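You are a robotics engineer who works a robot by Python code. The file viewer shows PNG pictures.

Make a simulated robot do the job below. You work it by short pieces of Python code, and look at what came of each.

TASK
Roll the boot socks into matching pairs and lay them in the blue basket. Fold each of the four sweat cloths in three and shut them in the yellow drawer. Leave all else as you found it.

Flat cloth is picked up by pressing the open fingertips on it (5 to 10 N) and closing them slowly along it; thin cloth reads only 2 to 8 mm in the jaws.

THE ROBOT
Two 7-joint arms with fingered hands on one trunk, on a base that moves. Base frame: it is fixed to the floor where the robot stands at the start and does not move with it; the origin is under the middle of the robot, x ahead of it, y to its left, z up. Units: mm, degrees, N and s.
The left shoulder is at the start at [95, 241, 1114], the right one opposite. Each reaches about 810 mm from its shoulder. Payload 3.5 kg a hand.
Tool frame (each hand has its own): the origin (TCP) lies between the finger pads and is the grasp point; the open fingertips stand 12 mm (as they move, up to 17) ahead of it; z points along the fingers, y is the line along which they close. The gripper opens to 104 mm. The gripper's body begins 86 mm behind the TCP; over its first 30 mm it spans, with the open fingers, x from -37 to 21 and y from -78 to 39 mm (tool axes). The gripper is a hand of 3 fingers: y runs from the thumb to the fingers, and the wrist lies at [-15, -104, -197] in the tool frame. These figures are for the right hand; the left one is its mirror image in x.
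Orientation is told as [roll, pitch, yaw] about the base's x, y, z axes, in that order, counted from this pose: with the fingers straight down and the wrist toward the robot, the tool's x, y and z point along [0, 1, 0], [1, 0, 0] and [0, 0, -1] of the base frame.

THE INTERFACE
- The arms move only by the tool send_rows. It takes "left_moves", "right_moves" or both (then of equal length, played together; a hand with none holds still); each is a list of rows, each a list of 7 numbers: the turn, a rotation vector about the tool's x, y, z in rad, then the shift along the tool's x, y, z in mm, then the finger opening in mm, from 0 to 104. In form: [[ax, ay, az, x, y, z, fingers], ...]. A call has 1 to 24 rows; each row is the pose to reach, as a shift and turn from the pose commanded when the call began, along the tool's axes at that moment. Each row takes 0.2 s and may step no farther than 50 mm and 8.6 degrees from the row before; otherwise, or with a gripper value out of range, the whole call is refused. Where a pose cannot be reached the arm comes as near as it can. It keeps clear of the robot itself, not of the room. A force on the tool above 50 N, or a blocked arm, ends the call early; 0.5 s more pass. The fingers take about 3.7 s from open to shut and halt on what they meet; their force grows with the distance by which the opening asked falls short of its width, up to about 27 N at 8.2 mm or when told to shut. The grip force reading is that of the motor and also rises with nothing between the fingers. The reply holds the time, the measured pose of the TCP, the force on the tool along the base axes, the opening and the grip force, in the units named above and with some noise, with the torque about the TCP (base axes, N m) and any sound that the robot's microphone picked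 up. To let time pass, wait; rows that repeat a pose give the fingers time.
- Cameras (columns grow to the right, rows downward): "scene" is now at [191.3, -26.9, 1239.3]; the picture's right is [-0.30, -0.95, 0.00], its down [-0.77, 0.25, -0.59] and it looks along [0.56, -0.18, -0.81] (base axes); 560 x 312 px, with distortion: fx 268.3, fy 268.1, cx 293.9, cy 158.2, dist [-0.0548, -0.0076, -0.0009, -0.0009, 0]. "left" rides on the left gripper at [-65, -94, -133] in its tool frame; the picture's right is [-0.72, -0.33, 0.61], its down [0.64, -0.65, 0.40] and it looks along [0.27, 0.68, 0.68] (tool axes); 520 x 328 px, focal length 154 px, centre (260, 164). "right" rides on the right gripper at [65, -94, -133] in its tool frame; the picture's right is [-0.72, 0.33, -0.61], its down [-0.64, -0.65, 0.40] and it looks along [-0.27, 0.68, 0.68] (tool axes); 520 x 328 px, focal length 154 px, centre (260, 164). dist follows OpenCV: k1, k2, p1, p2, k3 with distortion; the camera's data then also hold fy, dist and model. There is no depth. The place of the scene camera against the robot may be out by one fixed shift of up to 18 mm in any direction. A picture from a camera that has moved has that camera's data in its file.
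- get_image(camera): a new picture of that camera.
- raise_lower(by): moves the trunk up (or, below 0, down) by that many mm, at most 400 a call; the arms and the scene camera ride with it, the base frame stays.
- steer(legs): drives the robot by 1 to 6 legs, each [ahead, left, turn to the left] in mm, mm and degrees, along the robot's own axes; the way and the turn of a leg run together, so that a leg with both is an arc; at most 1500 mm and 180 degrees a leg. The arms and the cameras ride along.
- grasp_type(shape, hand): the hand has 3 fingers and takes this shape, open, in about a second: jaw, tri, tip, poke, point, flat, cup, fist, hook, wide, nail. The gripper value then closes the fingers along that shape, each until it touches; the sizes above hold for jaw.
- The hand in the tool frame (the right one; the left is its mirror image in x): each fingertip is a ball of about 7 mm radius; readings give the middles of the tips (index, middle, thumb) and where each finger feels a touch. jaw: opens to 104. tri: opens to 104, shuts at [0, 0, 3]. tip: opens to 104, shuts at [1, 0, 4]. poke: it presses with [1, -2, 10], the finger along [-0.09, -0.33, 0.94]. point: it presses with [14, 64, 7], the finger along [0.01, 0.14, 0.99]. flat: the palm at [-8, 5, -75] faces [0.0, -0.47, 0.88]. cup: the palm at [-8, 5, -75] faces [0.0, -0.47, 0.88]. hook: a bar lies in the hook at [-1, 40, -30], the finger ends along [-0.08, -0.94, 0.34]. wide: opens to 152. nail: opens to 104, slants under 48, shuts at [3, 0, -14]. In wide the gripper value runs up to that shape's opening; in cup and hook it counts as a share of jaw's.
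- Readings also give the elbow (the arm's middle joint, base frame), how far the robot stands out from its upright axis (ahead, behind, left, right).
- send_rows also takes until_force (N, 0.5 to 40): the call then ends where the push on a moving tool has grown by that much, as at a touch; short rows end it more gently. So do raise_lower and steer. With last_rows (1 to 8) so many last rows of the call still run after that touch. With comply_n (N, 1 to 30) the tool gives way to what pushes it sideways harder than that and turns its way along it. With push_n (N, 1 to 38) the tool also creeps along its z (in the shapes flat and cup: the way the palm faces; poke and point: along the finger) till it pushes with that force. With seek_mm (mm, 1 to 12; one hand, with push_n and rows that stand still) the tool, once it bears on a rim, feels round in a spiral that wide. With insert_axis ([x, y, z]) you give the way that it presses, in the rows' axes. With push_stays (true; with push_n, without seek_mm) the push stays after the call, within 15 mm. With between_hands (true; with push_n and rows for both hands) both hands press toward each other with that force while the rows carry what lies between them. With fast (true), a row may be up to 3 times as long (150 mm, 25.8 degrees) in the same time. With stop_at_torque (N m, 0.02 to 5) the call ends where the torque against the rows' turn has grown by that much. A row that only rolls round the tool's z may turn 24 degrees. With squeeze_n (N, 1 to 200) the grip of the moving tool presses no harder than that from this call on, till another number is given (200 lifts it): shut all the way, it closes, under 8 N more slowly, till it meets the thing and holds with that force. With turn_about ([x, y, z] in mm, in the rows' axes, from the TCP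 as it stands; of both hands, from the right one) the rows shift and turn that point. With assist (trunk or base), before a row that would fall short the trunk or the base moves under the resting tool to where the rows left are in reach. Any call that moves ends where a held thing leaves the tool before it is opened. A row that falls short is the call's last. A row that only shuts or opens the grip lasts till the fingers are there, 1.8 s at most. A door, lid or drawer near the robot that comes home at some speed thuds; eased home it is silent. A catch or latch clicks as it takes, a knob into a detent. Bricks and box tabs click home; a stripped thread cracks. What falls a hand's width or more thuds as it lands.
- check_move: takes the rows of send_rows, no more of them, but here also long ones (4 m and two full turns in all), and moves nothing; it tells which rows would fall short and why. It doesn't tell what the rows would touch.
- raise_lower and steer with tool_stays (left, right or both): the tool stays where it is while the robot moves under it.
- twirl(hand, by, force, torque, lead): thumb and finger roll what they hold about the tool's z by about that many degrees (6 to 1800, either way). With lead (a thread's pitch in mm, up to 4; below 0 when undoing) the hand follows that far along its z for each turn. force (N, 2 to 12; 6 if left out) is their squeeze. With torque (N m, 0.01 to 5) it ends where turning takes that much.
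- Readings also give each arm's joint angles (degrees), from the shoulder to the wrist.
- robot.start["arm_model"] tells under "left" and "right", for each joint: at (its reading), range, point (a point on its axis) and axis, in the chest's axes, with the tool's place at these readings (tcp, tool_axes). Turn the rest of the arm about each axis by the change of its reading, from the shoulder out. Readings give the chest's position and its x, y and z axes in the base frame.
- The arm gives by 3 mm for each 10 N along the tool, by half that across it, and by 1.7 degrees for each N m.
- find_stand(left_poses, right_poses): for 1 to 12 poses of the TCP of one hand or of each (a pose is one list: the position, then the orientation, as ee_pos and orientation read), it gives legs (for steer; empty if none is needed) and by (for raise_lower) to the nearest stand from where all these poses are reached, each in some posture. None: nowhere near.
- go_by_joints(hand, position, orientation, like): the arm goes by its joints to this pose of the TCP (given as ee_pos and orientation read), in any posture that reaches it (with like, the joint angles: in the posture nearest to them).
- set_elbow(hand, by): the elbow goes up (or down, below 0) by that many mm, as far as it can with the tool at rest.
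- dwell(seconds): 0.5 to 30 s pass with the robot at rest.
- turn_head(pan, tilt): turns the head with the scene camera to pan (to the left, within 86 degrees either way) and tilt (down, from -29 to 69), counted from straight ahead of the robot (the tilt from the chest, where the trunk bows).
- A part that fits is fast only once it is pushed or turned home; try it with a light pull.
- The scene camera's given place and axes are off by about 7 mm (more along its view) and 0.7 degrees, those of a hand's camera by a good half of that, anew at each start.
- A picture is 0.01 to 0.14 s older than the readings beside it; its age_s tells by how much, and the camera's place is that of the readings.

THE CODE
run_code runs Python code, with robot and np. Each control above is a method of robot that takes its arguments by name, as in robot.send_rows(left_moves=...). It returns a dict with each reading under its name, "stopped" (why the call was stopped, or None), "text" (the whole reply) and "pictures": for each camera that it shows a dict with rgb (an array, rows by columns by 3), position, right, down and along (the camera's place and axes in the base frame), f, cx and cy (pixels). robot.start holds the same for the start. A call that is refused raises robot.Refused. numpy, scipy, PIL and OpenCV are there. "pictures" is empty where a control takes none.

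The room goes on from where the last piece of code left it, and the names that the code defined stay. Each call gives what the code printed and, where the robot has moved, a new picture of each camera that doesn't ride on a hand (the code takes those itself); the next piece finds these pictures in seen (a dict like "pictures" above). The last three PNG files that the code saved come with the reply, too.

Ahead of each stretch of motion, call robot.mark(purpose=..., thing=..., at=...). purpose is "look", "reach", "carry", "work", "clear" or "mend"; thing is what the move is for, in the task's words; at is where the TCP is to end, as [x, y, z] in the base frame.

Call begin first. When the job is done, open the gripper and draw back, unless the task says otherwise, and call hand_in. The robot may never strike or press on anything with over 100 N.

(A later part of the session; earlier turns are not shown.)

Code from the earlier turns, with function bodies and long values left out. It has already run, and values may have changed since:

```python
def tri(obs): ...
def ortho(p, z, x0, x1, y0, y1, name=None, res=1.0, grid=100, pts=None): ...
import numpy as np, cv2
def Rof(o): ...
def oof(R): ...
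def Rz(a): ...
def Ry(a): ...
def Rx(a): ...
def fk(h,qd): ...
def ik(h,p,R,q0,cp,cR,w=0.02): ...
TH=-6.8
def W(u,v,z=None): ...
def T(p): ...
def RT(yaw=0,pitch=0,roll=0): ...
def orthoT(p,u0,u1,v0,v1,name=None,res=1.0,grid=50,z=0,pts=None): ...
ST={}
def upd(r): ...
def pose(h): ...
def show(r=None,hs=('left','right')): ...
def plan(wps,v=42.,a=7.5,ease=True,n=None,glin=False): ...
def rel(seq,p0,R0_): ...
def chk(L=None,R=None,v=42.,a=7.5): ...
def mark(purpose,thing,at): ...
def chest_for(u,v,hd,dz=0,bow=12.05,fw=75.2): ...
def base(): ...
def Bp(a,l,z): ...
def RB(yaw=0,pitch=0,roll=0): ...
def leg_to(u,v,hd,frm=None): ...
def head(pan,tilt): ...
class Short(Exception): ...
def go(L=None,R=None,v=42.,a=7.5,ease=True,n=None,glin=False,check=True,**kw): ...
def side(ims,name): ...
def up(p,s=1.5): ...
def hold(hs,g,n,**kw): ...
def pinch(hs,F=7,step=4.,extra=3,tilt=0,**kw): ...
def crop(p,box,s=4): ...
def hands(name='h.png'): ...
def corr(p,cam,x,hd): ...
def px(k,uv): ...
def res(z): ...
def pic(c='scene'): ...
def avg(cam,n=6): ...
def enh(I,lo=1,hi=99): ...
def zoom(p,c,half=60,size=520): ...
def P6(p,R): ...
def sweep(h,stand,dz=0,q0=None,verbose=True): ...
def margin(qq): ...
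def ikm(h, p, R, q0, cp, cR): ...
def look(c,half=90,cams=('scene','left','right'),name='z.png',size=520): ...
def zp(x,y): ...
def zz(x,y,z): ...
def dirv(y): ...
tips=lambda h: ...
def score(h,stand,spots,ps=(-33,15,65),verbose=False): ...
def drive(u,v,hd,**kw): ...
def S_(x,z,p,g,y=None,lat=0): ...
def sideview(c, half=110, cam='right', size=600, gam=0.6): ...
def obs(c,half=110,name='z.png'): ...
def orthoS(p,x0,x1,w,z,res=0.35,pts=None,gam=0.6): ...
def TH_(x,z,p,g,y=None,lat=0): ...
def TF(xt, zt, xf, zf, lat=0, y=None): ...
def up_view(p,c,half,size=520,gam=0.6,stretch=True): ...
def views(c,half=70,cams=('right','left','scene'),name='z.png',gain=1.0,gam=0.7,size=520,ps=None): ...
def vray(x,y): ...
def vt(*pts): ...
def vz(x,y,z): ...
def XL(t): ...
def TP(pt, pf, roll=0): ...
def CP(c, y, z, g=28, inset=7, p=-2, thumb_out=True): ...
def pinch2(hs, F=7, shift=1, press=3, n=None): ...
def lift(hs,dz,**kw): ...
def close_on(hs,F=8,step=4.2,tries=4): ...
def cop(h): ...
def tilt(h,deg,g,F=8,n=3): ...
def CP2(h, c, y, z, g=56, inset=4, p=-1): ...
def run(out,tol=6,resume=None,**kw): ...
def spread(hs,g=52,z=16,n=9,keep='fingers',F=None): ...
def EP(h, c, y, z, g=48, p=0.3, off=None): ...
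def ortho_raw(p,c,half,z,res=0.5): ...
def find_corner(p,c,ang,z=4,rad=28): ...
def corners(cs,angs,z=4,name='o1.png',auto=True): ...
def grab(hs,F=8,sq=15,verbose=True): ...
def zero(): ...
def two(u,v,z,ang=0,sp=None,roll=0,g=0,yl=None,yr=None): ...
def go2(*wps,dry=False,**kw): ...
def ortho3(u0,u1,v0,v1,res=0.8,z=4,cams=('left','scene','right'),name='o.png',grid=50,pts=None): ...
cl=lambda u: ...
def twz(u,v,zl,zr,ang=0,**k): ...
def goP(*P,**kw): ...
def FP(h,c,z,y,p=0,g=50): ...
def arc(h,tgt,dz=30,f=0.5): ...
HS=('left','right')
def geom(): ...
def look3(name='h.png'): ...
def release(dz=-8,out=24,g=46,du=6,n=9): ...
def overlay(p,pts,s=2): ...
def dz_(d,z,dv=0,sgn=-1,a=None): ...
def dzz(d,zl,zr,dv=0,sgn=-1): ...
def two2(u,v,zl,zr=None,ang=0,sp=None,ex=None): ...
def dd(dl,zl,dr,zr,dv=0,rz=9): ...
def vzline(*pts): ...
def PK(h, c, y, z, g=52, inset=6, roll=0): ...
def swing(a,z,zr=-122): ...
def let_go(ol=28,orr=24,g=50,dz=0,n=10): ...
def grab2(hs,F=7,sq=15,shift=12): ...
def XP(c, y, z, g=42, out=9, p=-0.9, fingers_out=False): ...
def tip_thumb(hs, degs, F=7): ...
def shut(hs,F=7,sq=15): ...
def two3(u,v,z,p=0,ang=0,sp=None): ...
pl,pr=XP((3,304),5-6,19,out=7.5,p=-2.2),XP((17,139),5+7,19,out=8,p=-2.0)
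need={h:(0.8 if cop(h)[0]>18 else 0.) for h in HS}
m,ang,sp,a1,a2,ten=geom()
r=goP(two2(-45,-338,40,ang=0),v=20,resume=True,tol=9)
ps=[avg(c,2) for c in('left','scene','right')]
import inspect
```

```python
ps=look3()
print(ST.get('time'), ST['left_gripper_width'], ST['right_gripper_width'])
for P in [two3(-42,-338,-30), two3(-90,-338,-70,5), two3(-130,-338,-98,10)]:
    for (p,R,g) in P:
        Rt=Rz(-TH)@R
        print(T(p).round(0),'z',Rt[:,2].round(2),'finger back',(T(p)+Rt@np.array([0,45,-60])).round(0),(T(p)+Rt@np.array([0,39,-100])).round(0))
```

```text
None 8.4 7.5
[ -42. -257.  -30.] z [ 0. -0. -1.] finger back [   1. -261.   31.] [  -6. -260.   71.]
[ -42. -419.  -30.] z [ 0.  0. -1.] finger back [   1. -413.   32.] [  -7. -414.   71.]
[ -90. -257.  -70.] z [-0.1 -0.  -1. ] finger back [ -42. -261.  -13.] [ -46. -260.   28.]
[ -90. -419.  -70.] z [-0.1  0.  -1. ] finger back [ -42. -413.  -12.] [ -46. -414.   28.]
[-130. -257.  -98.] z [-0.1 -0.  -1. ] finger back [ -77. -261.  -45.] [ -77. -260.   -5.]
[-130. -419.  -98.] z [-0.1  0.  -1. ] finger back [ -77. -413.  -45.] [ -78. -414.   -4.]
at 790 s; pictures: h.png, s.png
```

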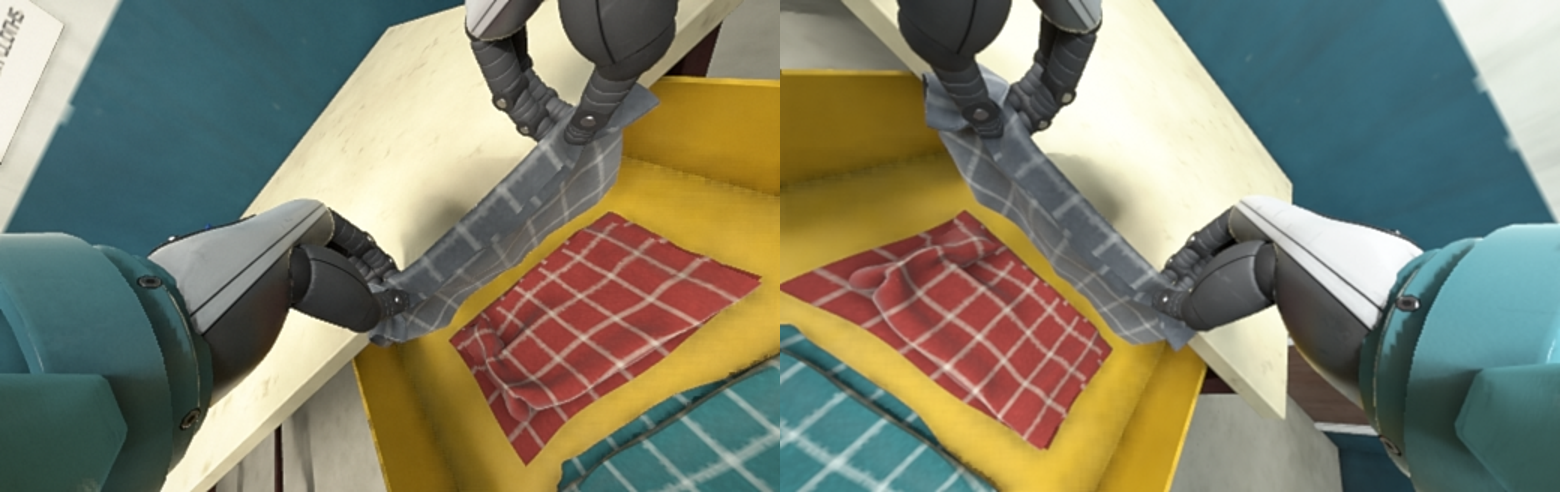

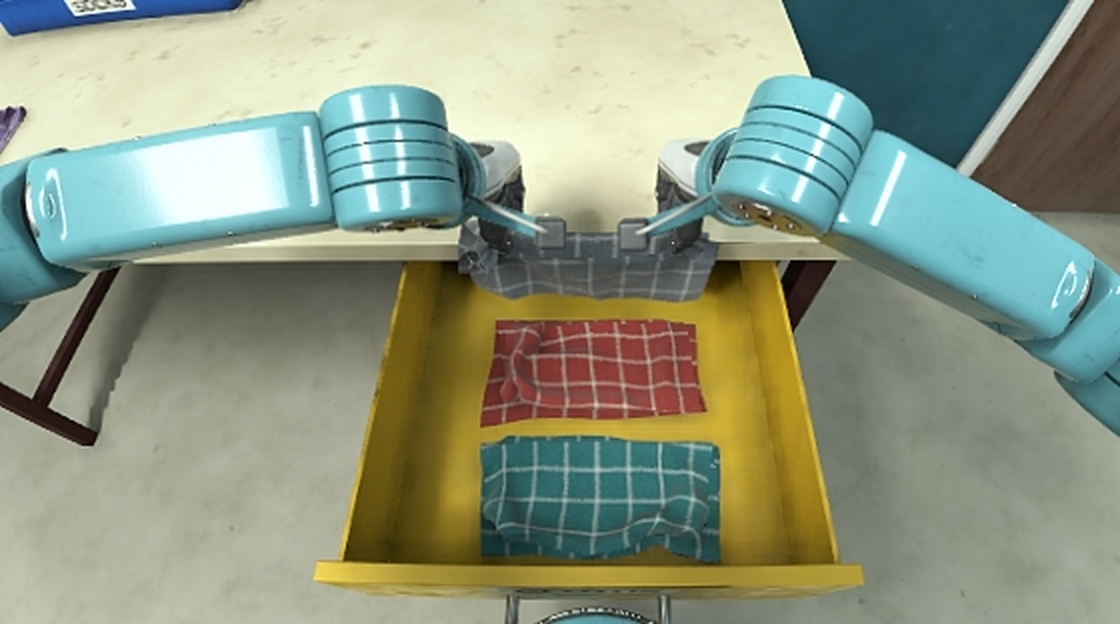

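```python
mark('carry','grey sweat cloth',W(-140,-338,-100))
zero(HS) if 'hs' in inspect.signature(zero).parameters else None
r=goP(two3(-53,-338,0,-10),two3(-57,-338,-38,-15),v=14,resume=True,tol=9)
show(r,HS)
ps=look3()
```

```text
| left_touch: [-, [12.2, 48.0, -28.2], -]
  | right_touch: [-, [-13.2, 47.4, -27.1], -]
  | left joints allow a turn about the tool's z of: [80.0, -50.0]
  | right joints allow a turn about the tool's z of: [80.0, -80.0]
left T [ -57.4 -257.6  -38.2] rpy [  0.7 -16.4  -5.7] g 7.5 gf 15.2 F [-4.6, -1.0, -0.5] q [70, 34, -96, 118, 1, -80, 91]
right T [ -58.8 -418.3  -37.7] rpy [ -2.4 -17.2   8.1] g 7.2 gf 15.1 F [-3.0, 2.1, 0.8] q [50, 31, -74, 118, -7, -79, 71]
base [-564.5 -344.4] 0.1 chest [-489. -342.  324.] bow 11.8 t 792.9
at 793 s; pictures: scene, h.png, s.png
```

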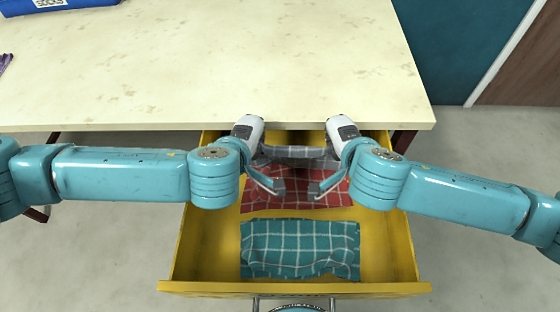

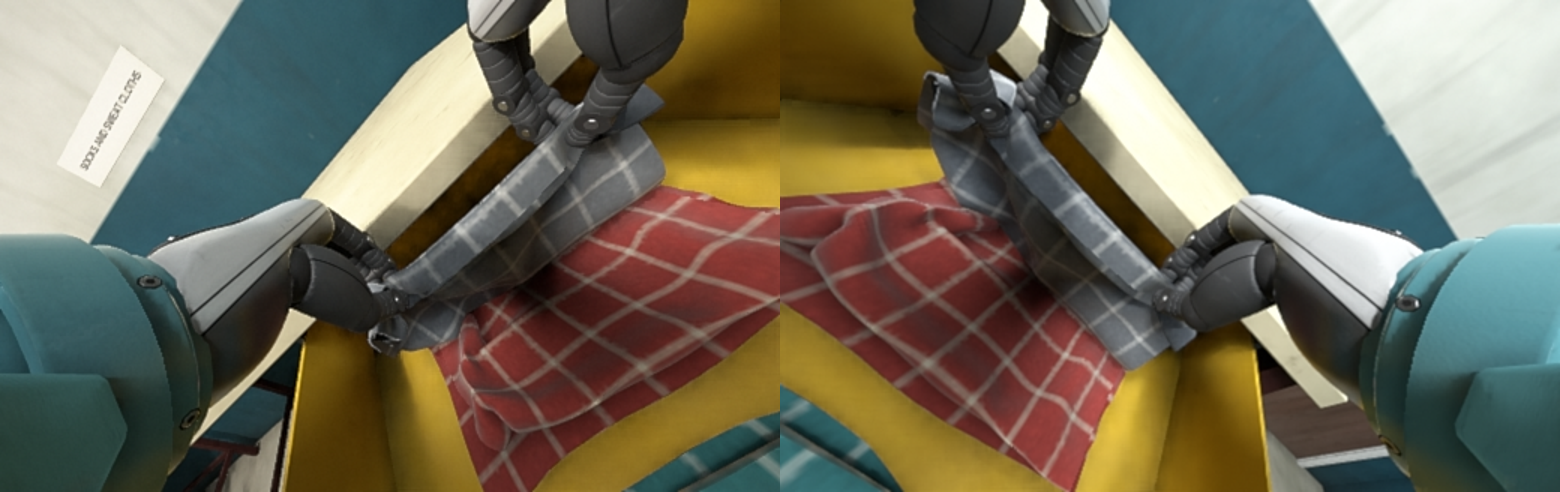

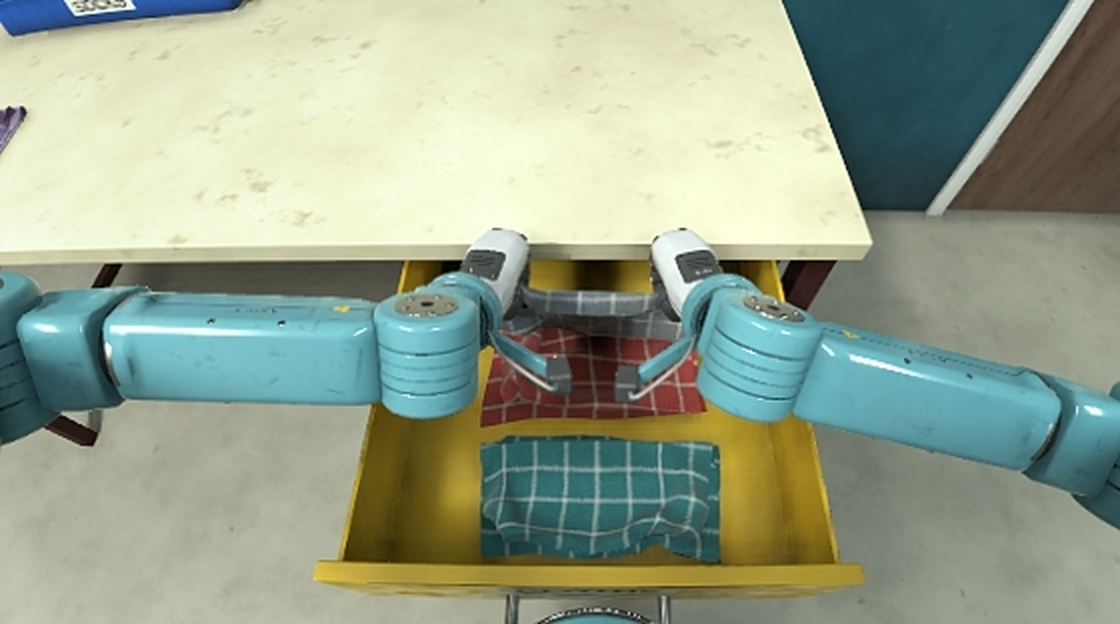

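```python
r=goP(two3(-78,-338,-54,-10),two3(-110,-338,-78,0),two3(-140,-338,-102,10),v=13,resume=True,tol=9)
show(r,HS)
ps=look3()
```

```text
| left joints allow a turn about the tool's z of: [60.0, -100.0]
  | right joints allow a turn about the tool's z of: [100.0, -220.0]
left T [-139.3 -257.  -102.8] rpy [-1.3  7.7 -5.5] g 5.7 gf 14.9 F [-0.1, -0.3, -0.5] q [66, 33, -95, 116, 23, -78, 87]
right T [-138.5 -418.8 -101.2] rpy [1.2 8.1 7.2] g 6.0 gf 7.0 F [0.0, 0.4, 0.1] q [47, 30, -72, 115, 16, -84, 68]
base [-564.5 -344.4] 0.1 chest [-488. -342.  324.] bow 11.8 t 796.0
at 796 s; pictures: scene, h.png, s.png
```

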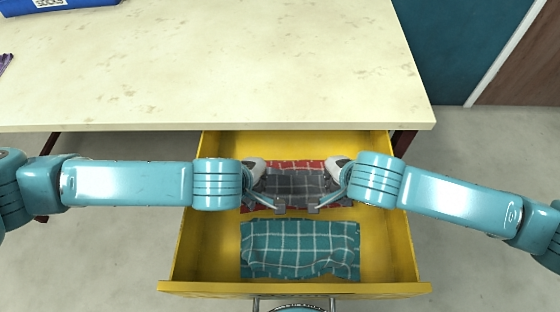

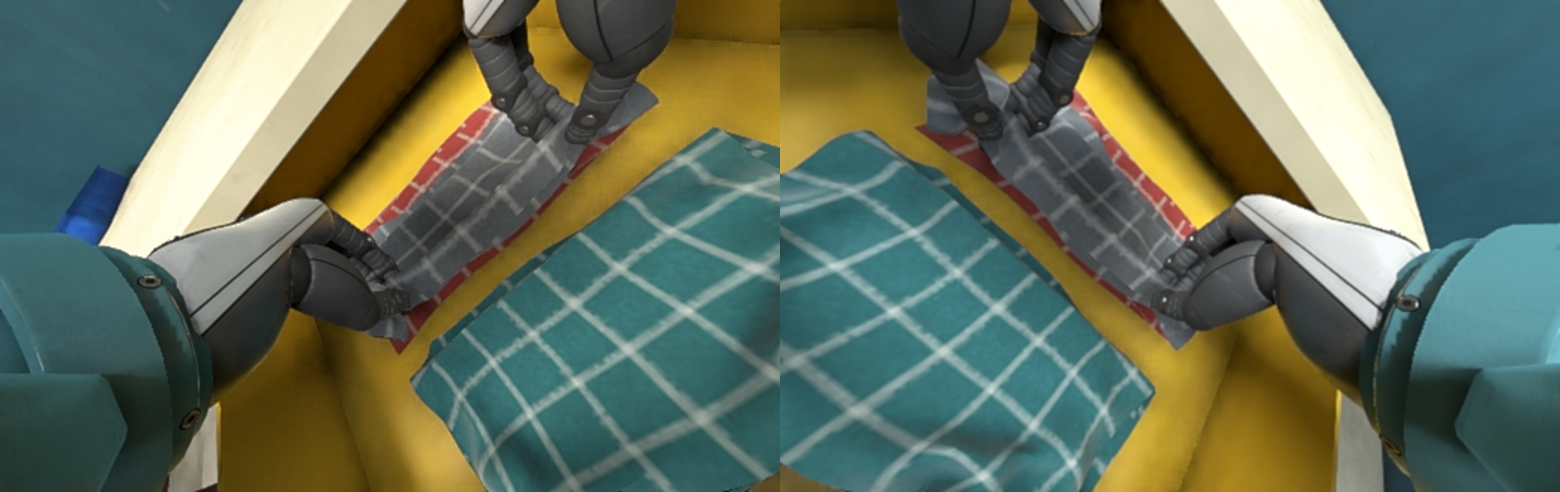

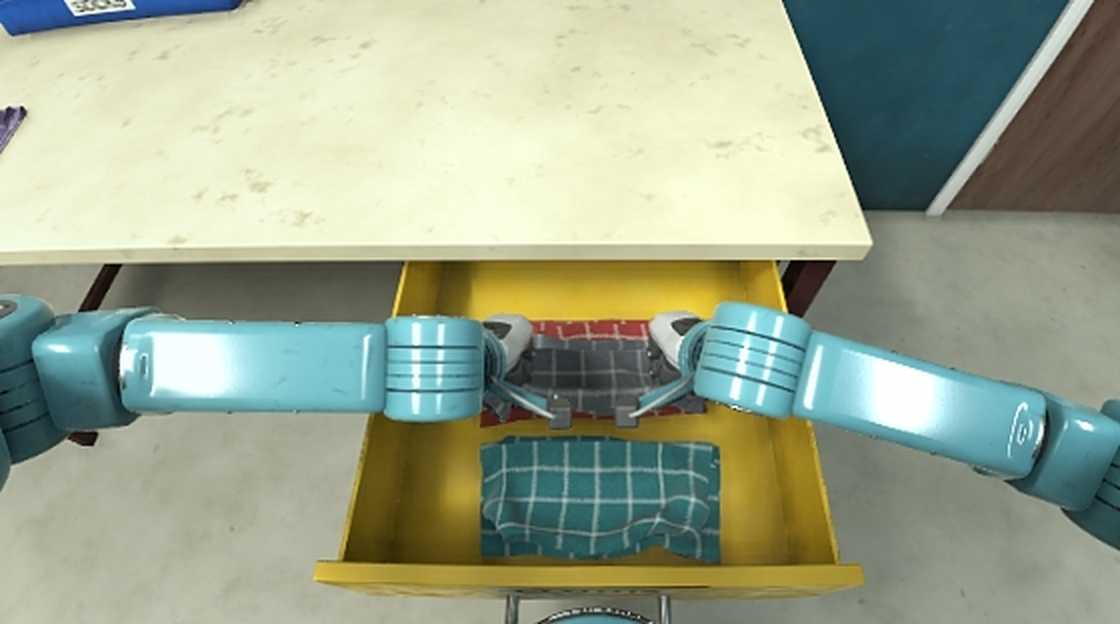

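```python
mark('clear','grey sweat cloth',W(-170,-338,75))
d=Rz(TH)@np.array([-9,0,-7.])
r=go(L=[(pose('left')[0]+d,pose('left')[1],30)],R=[(pose('right')[0]+d,pose('right')[1],30)],n=7,glin=True,check=False,ease=False,resume=True)
show(r,HS)
ps=look3()
```

```text
| left joints allow a turn about the tool's z of: [60.0, -100.0]
  | right joints allow a turn about the tool's z of: [100.0, -230.0]
left T [-148.5 -257.1 -109.3] rpy [-1.3  7.8 -5.5] g 28.8 gf 0.0 F [-0.2, 0.2, -0.6] q [65, 34, -96, 116, 21, -78, 88]
right T [-147.7 -418.7 -108.3] rpy [1.2 8.1 7.2] g 31.2 gf 0.0 F [-0.6, 0.4, 0.7] q [46, 31, -73, 116, 15, -83, 69]
base [-564.4 -344.3] 0.1 chest [-488. -342.  324.] bow 11.8 t 797.8
at 798 s; pictures: scene, h.png, s.png
```

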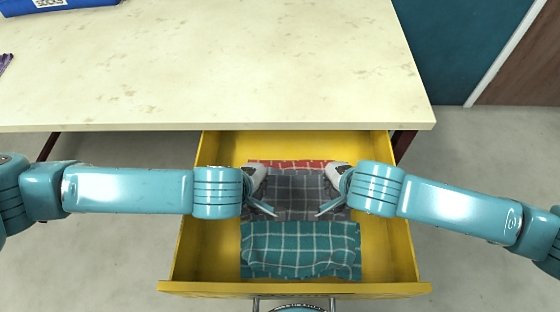

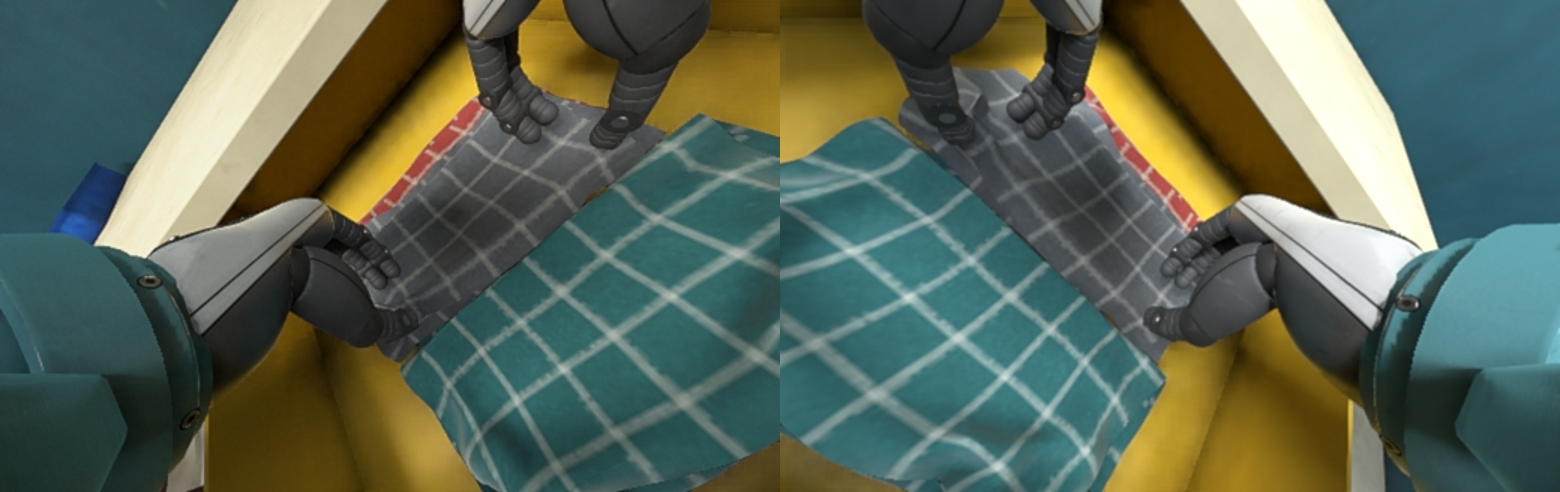

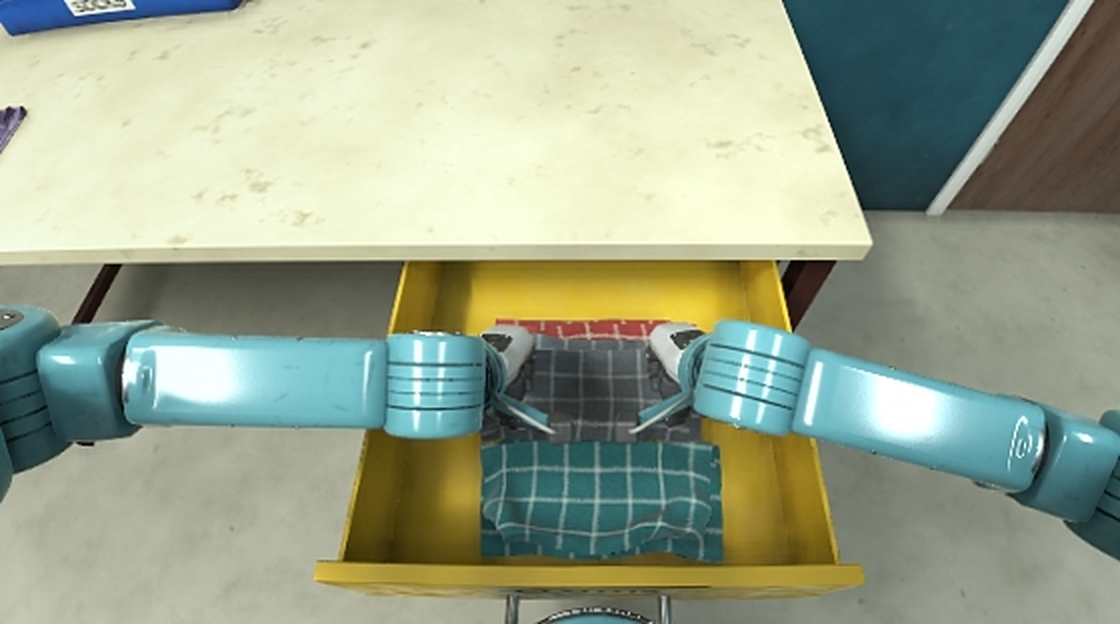

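```python
RL,RRr=RT(-6,-1),RT(6,-1)
pl,pr=T(pose('left')[0]),T(pose('right')[0])
r=go(L=[(W(pl[0],pl[1],-60),pose('left')[1],34),(W(-130,-240,40),RL,42),(W(-90,-225,95),RL,42)],R=[(W(pr[0],pr[1],-60),pose('right')[1],34),(W(-130,-435,40),RRr,42),(W(-90,-455,95),RRr,42)],v=[22,40,40],glin=True,resume=True)
show(r,HS)
ps=look3()
orthoT(ps[1],-340,40,-560,-110,'o.png',res=0.5,z=-135,grid=50)
```

```text
| left joints allow a turn about the tool's z of: [240.0, -90.0]
  | right joints allow a turn about the tool's z of: [90.0, -240.0]
left T [ -89.1 -225.3   93.9] rpy [ 0.1 -0.8 -6.3] g 41.1 gf 0.1 F [-1.2, -0.2, -0.3] q [86, 41, -80, 131, 43, -91, 79]
right T [ -89.5 -455.1   93.6] rpy [ 0.  -0.7  5.7] g 42.6 gf 0.0 F [-0.1, 0.5, -0.3] q [64, 34, -56, 131, 34, -104, 64]
base [-564.4 -344.3] 0.1 chest [-488. -342.  324.] bow 11.9 t 800.6
at 801 s; pictures: scene, h.png, s.png, o.png
```

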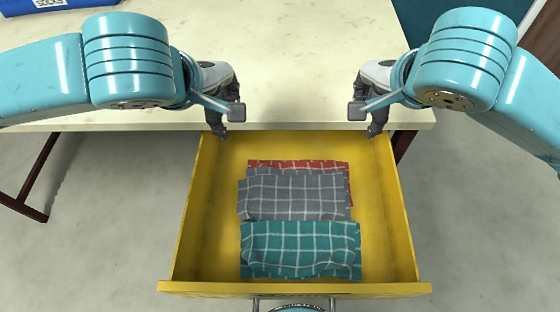

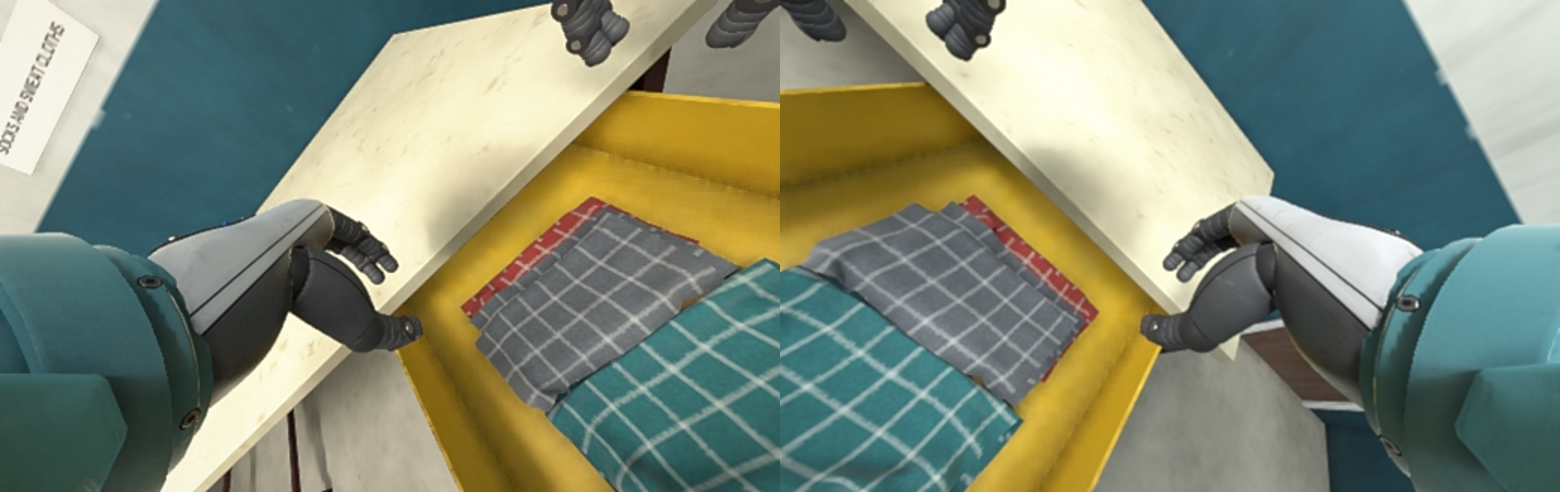

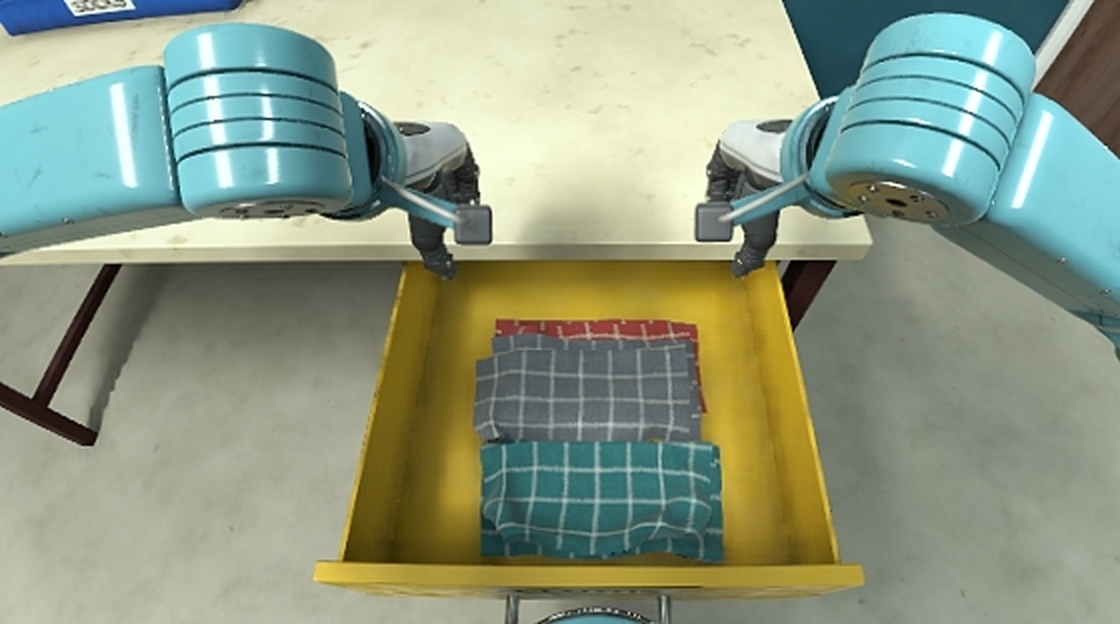

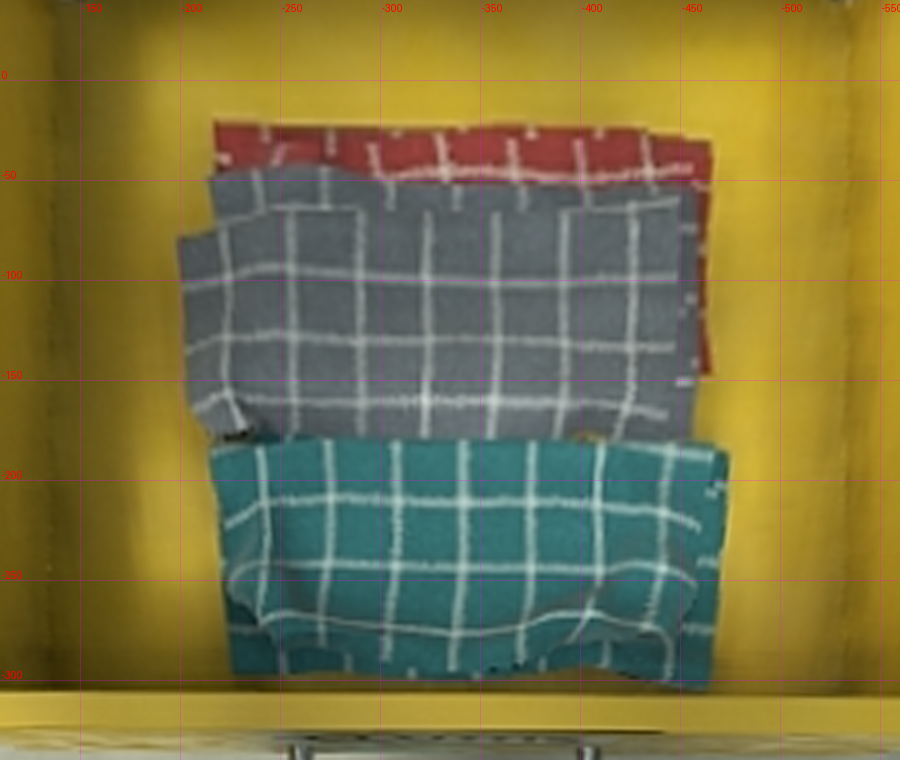

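```python
mark('reach','purple sweat cloth',W(235,604,20))
l1=leg_to(-564,200,0); l2=leg_to(-345,604,0)
print(l1,l2)
legs=[l1,[l2[0]-l1[0],l2[1]-l1[1],0]]
r=upd(robot.steer(legs=legs)); show(r,HS); print(r['stopped'])
ps=look3()
side([orthoT(p,60,320,430,790,None,res=0.6,z=8,grid=50) for p in ps],'o.png')
```

```text
[0.8729660497632582, 544.3487915830773, -0.09999999999999964] [220.22546696598275, 948.1575754754482, -0.09999999999999964]
left T [132.4 722.1  93.9] rpy [ 0.1 -0.8 -6.8] g 41.1 gf 0.1 F [-0.5, -0.6, -0.8] q [86, 41, -80, 131, 43, -91, 79]
right T [130.4 492.2  93.7] rpy [-0.  -0.8  5.2] g 42.6 gf 0.1 F [0.2, 0.2, -0.1] q [64, 34, -56, 131, 34, -104, 64]
base [-345.5  610.8] -0.3 chest [-268.  609.  324.] bow 11.9 t 806.2
None
at 806 s; pictures: scene, h.png, s.png, o.png
```

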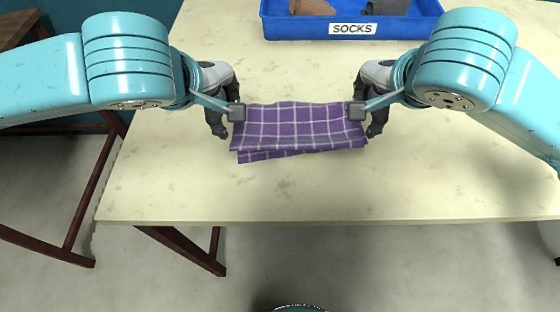

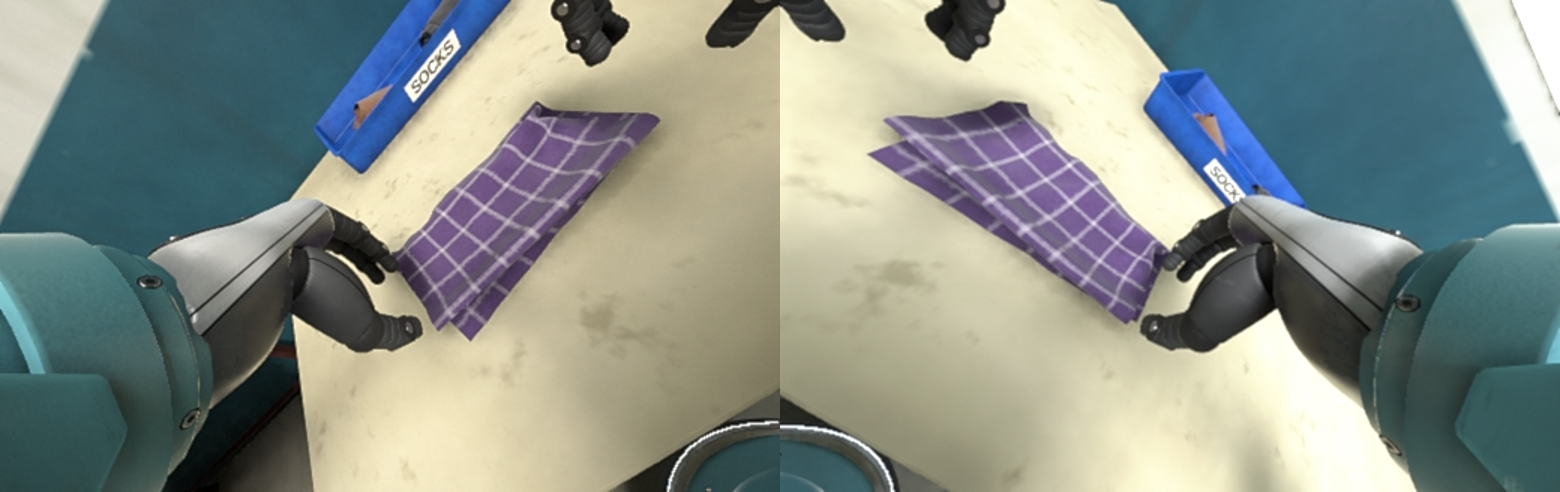

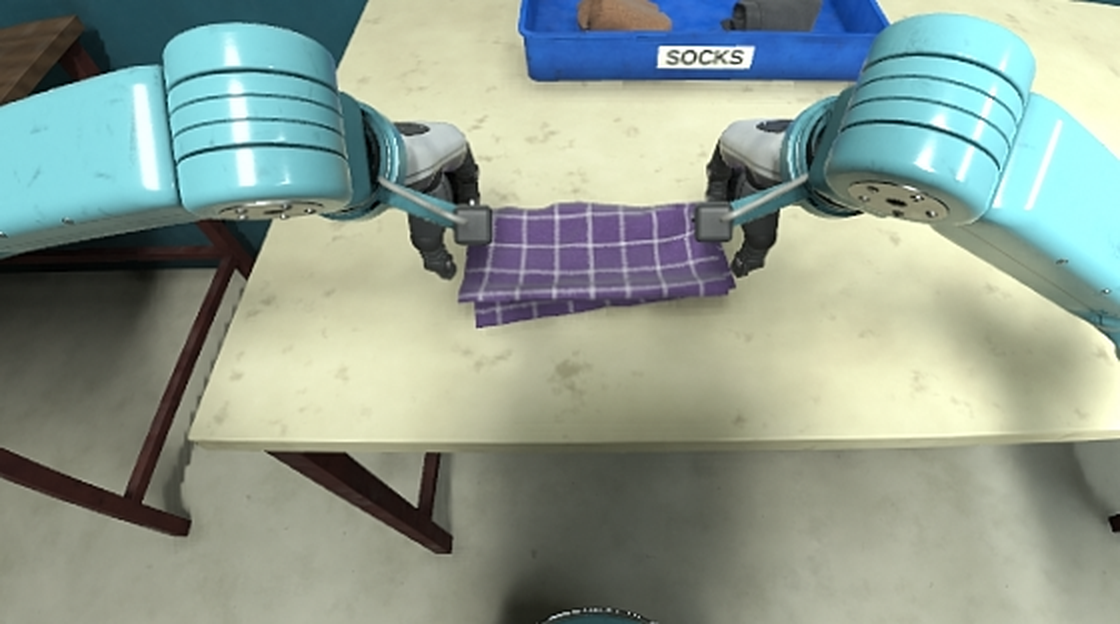

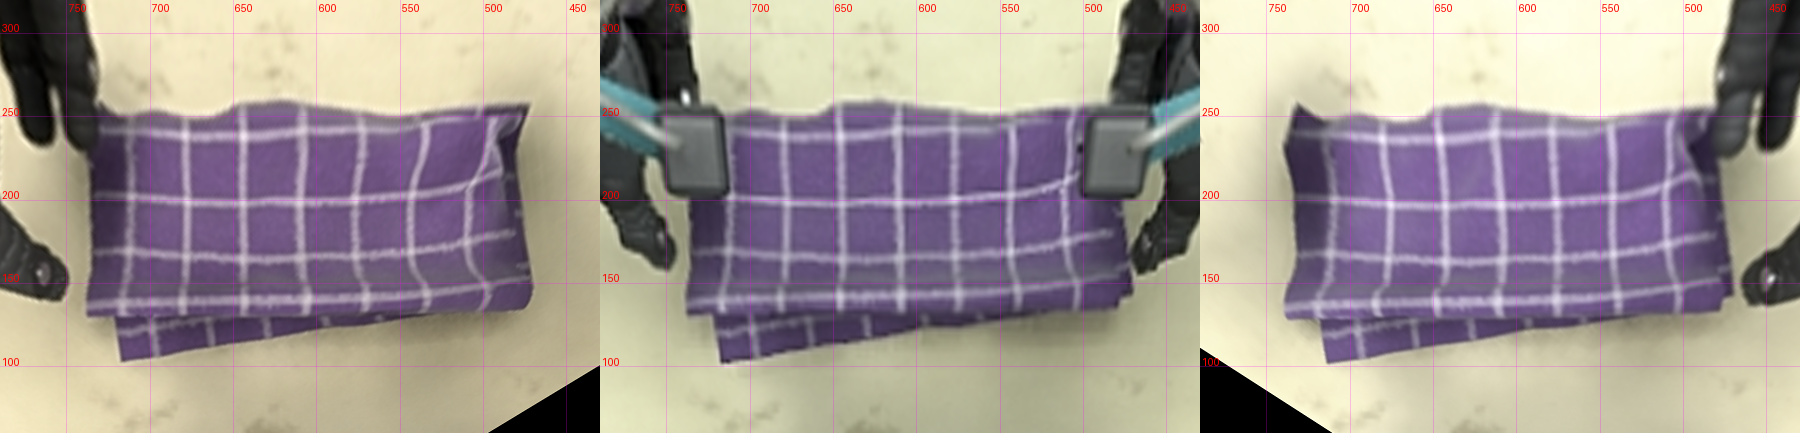

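```python
PL=XP((247,686),-6,34,g=44,out=8,p=0.5,fingers_out=True); PR=XP((252,522),6,34,g=44,out=8,p=0.5,fingers_out=True)
print(T(PL[0]),T(PR[0]))
mark('reach','purple sweat cloth',(PL[0]+PR[0])/2)
up=lambda P,dz,du=0:(P[0]+Rz(TH)@np.array([du,0,dz]),P[1],P[2])
r=go(L=[up(PL,32,-18),PL],R=[up(PR,32,-18),PR],v=[34,16],glin=True)
show(r,HS)
ps=look3()
side([orthoT(p,150,320,450,770,None,res=0.5,z=8,grid=50) for p in (ps[0],ps[2])],'o.png')
```

```text
[226.1 688.2  34. ] [231.1 519.8  34. ]
  | left joints allow a turn about the tool's z of: [130.0, -120.0]
  | right joints allow a turn about the tool's z of: [120.0, -130.0]
left T [226.4 688.6  34.4] rpy [ 0.   0.4 -6.2] g 43.2 gf 0.1 F [-1.1, 0.4, 0.2] q [83, 30, -83, 104, 39, -78, 70]
right T [231.4 519.6  34.4] rpy [-0.1  0.5  5.9] g 44.1 gf 0.1 F [0.0, 0.3, 0.7] q [66, 25, -60, 102, 29, -86, 54]
base [-345.2  611.2] -0.3 chest [-267.  610.  324.] bow 11.9 t 808.4
at 808 s; pictures: scene, h.png, s.png, o.png
```

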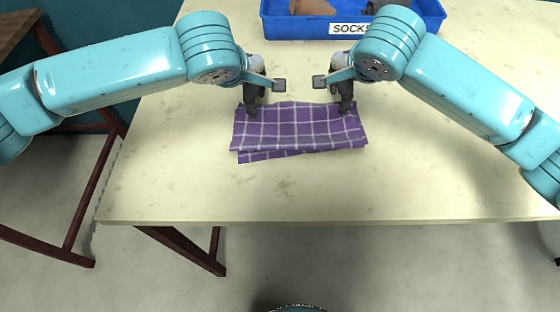

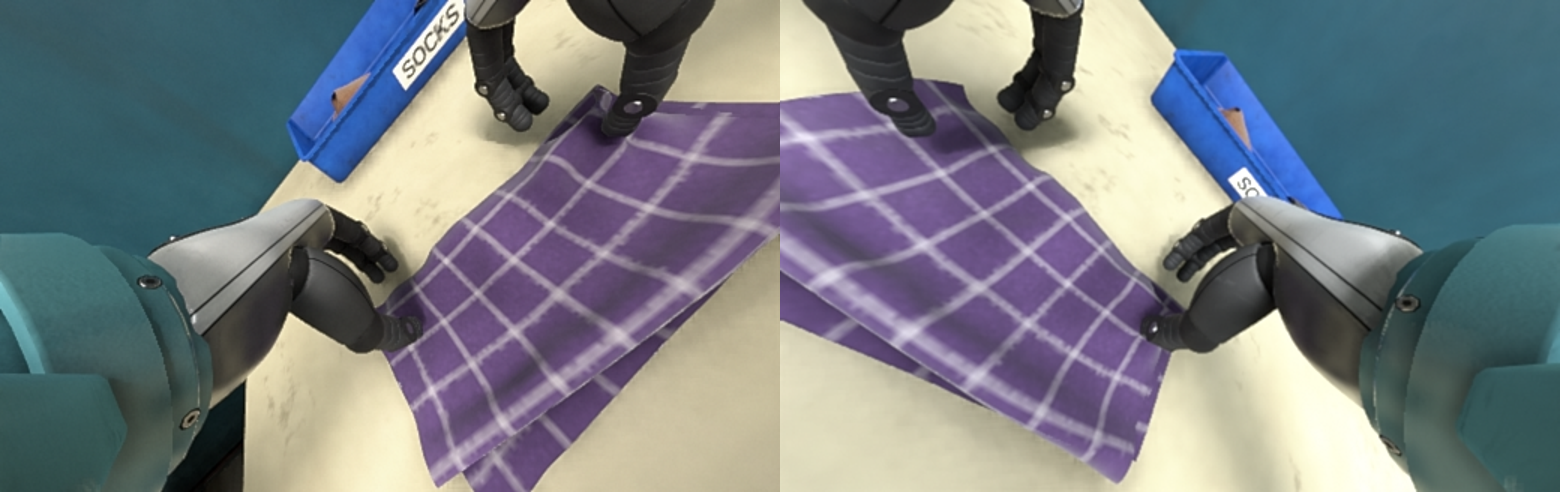

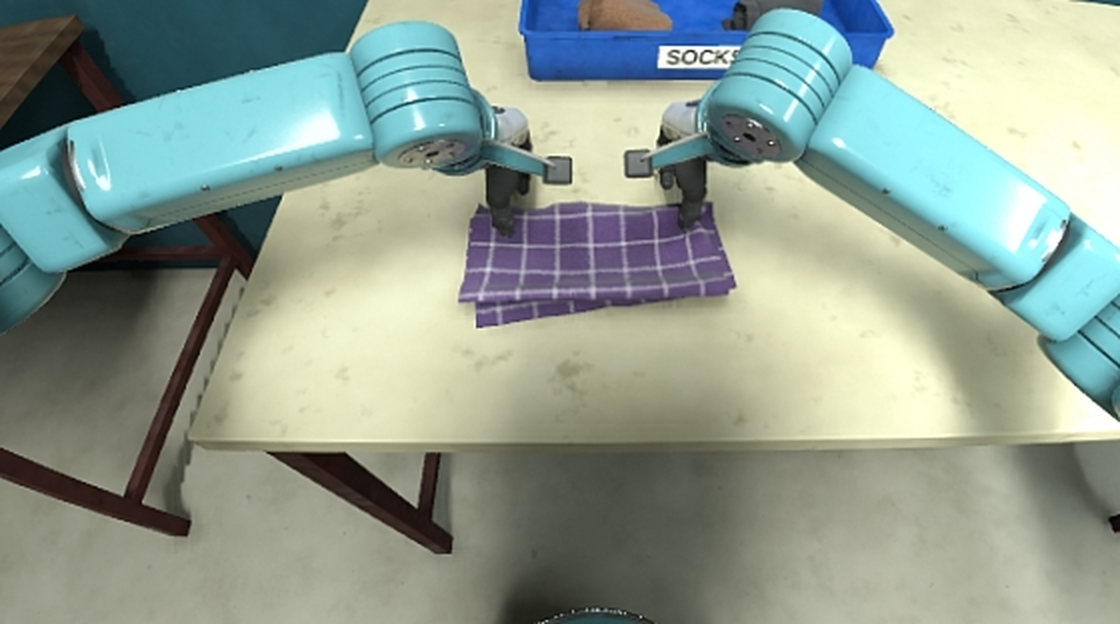

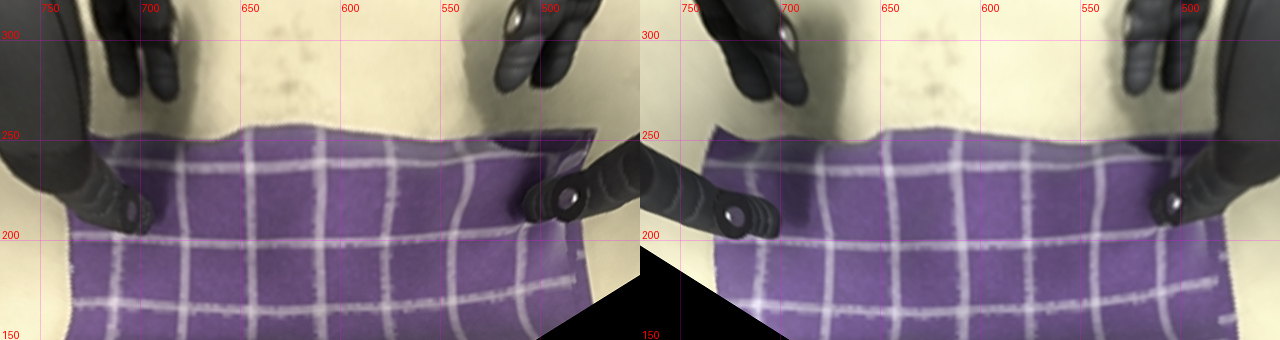

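```python
zero(HS) if len(inspect.signature(zero).parameters) else zero()
PL=XP((247,686),-6,19,g=54,out=7.5,p=0.5,fingers_out=True); PR=XP((252,523),6,19,g=46,out=8,p=0.5,fingers_out=True)
r=go(L=[PL],R=[PR],n=3,ease=False,check=False)
r=hold(HS,{'left':54,'right':46},5,push_n=7); show(r,HS)
print({h:cop(h) for h in HS})
hands()
```

```text
| left_mean force: [-0.95, 0.39, 4.36]
  | left_touch: [-, [8.9, 33.3, 12.4], -]
  | right_mean force: [-0.04, 0.46, 5.06]
  | left joints allow a turn about the tool's z of: [130.0, -120.0]
  | right joints allow a turn about the tool's z of: [120.0, -120.0]
left T [220.7 688.2  15.2] rpy [-0.1  0.6 -5.7] g 54.0 gf 0.1 F [-1.1, 0.8, 8.1] q [80, 30, -84, 103, 37, -77, 71]
right T [229.6 521.3  15.8] rpy [0.1 0.7 6. ] g 46.2 gf 0.1 F [0.3, 1.2, 7.9] q [64, 25, -62, 101, 28, -84, 54]
base [-345.2  611.2] -0.3 chest [-268.  610.  324.] bow 11.8 t 810.7
{'left': (np.float64(-25.0), np.float64(8.1), array([ 0.4, -0.2, -7.9])), 'right': (np.float64(-23.8), np.float64(-8.5), array([ 0.9,  0.2, -7.2]))}
at 811 s; pictures: scene, h.png
```

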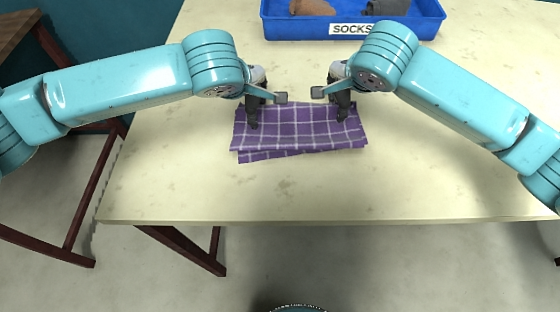

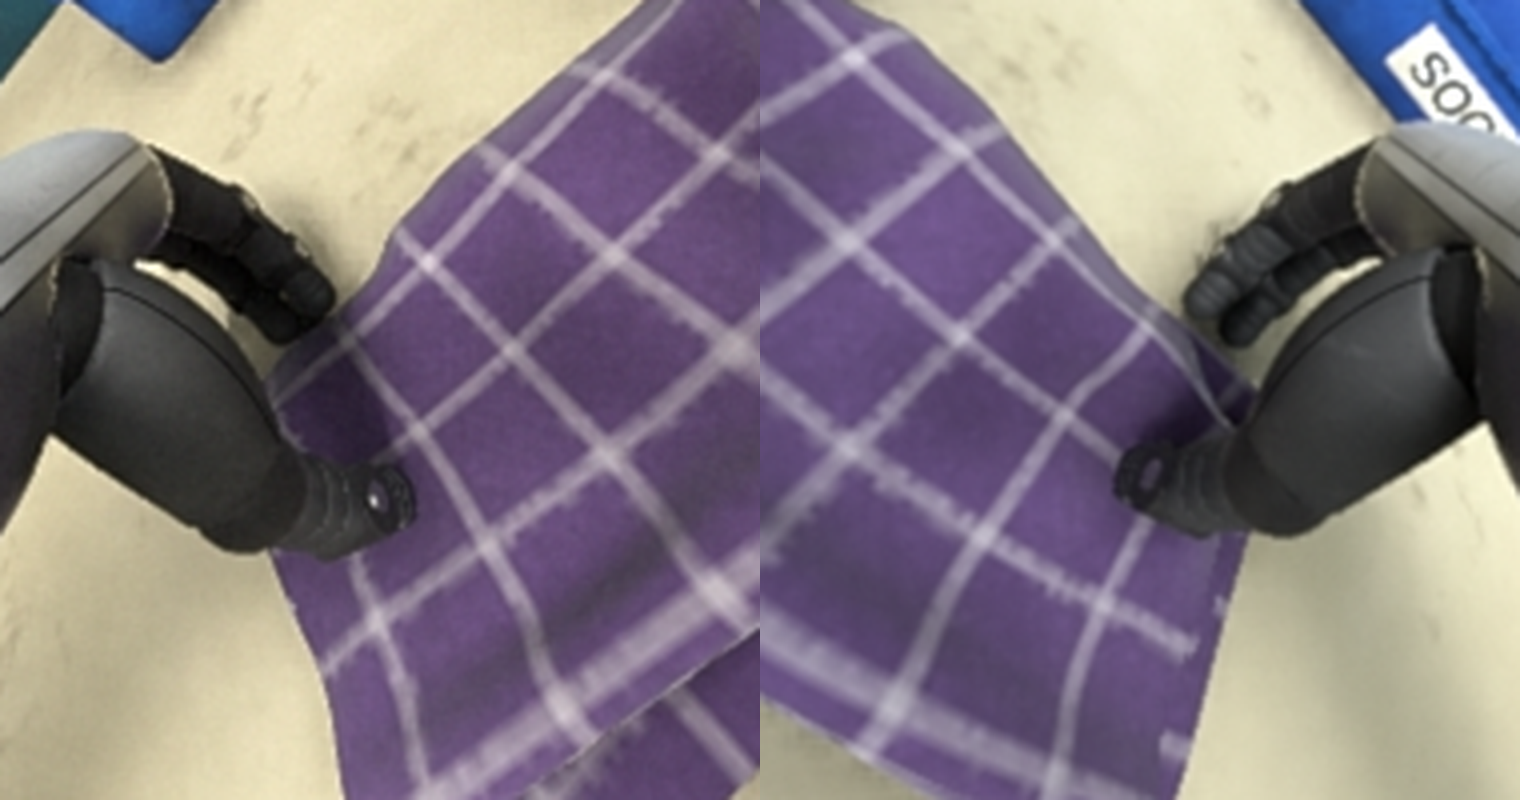

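```python
mark('work','purple sweat cloth',(pose('left')[0]+pose('right')[0])/2)
r=tip_thumb(HS,{'left':-2.0,'right':-2.2}); show(r,HS)
```

```text
{'left': (np.float64(10.1), np.float64(15.5)), 'right': (np.float64(45.8), np.float64(16.4))} [('left_touch', [[-10.3, 36.0, 12.1], [7.9, 32.7, 11.3], None]), ('right_touch', [[10.0, 31.1, 12.6], [-8.5, 29.1, 12.2], None])]
  | left_mean force: [-0.27, 0.79, 7.32]
  | left_touch: [[-10.3, 36.0, 12.1], [7.9, 32.7, 11.3], -]
  | right_mean force: [-0.29, 0.04, 6.9]
  | right_touch: [[10.0, 31.1, 12.6], [-8.5, 29.1, 12.2], -]
  | left joints allow a turn about the tool's z of: [130.0, -120.0]
  | right joints allow a turn about the tool's z of: [110.0, -120.0]
left T [220.9 687.9  15.5] rpy [ 0.   1.8 -5.6] g 53.1 gf 0.1 F [-0.4, 0.9, 7.1] q [81, 29, -83, 102, 39, -77, 70]
right T [229.8 521.4  16.4] rpy [0.2 2.2 6.1] g 45.6 gf 0.1 F [-0.3, 0.4, 6.5] q [65, 24, -61, 100, 30, -84, 54]
base [-345.2  611.2] -0.3 chest [-269.  610.  324.] bow 11.8 t 811.8
at 812 s; pictures: scene
```

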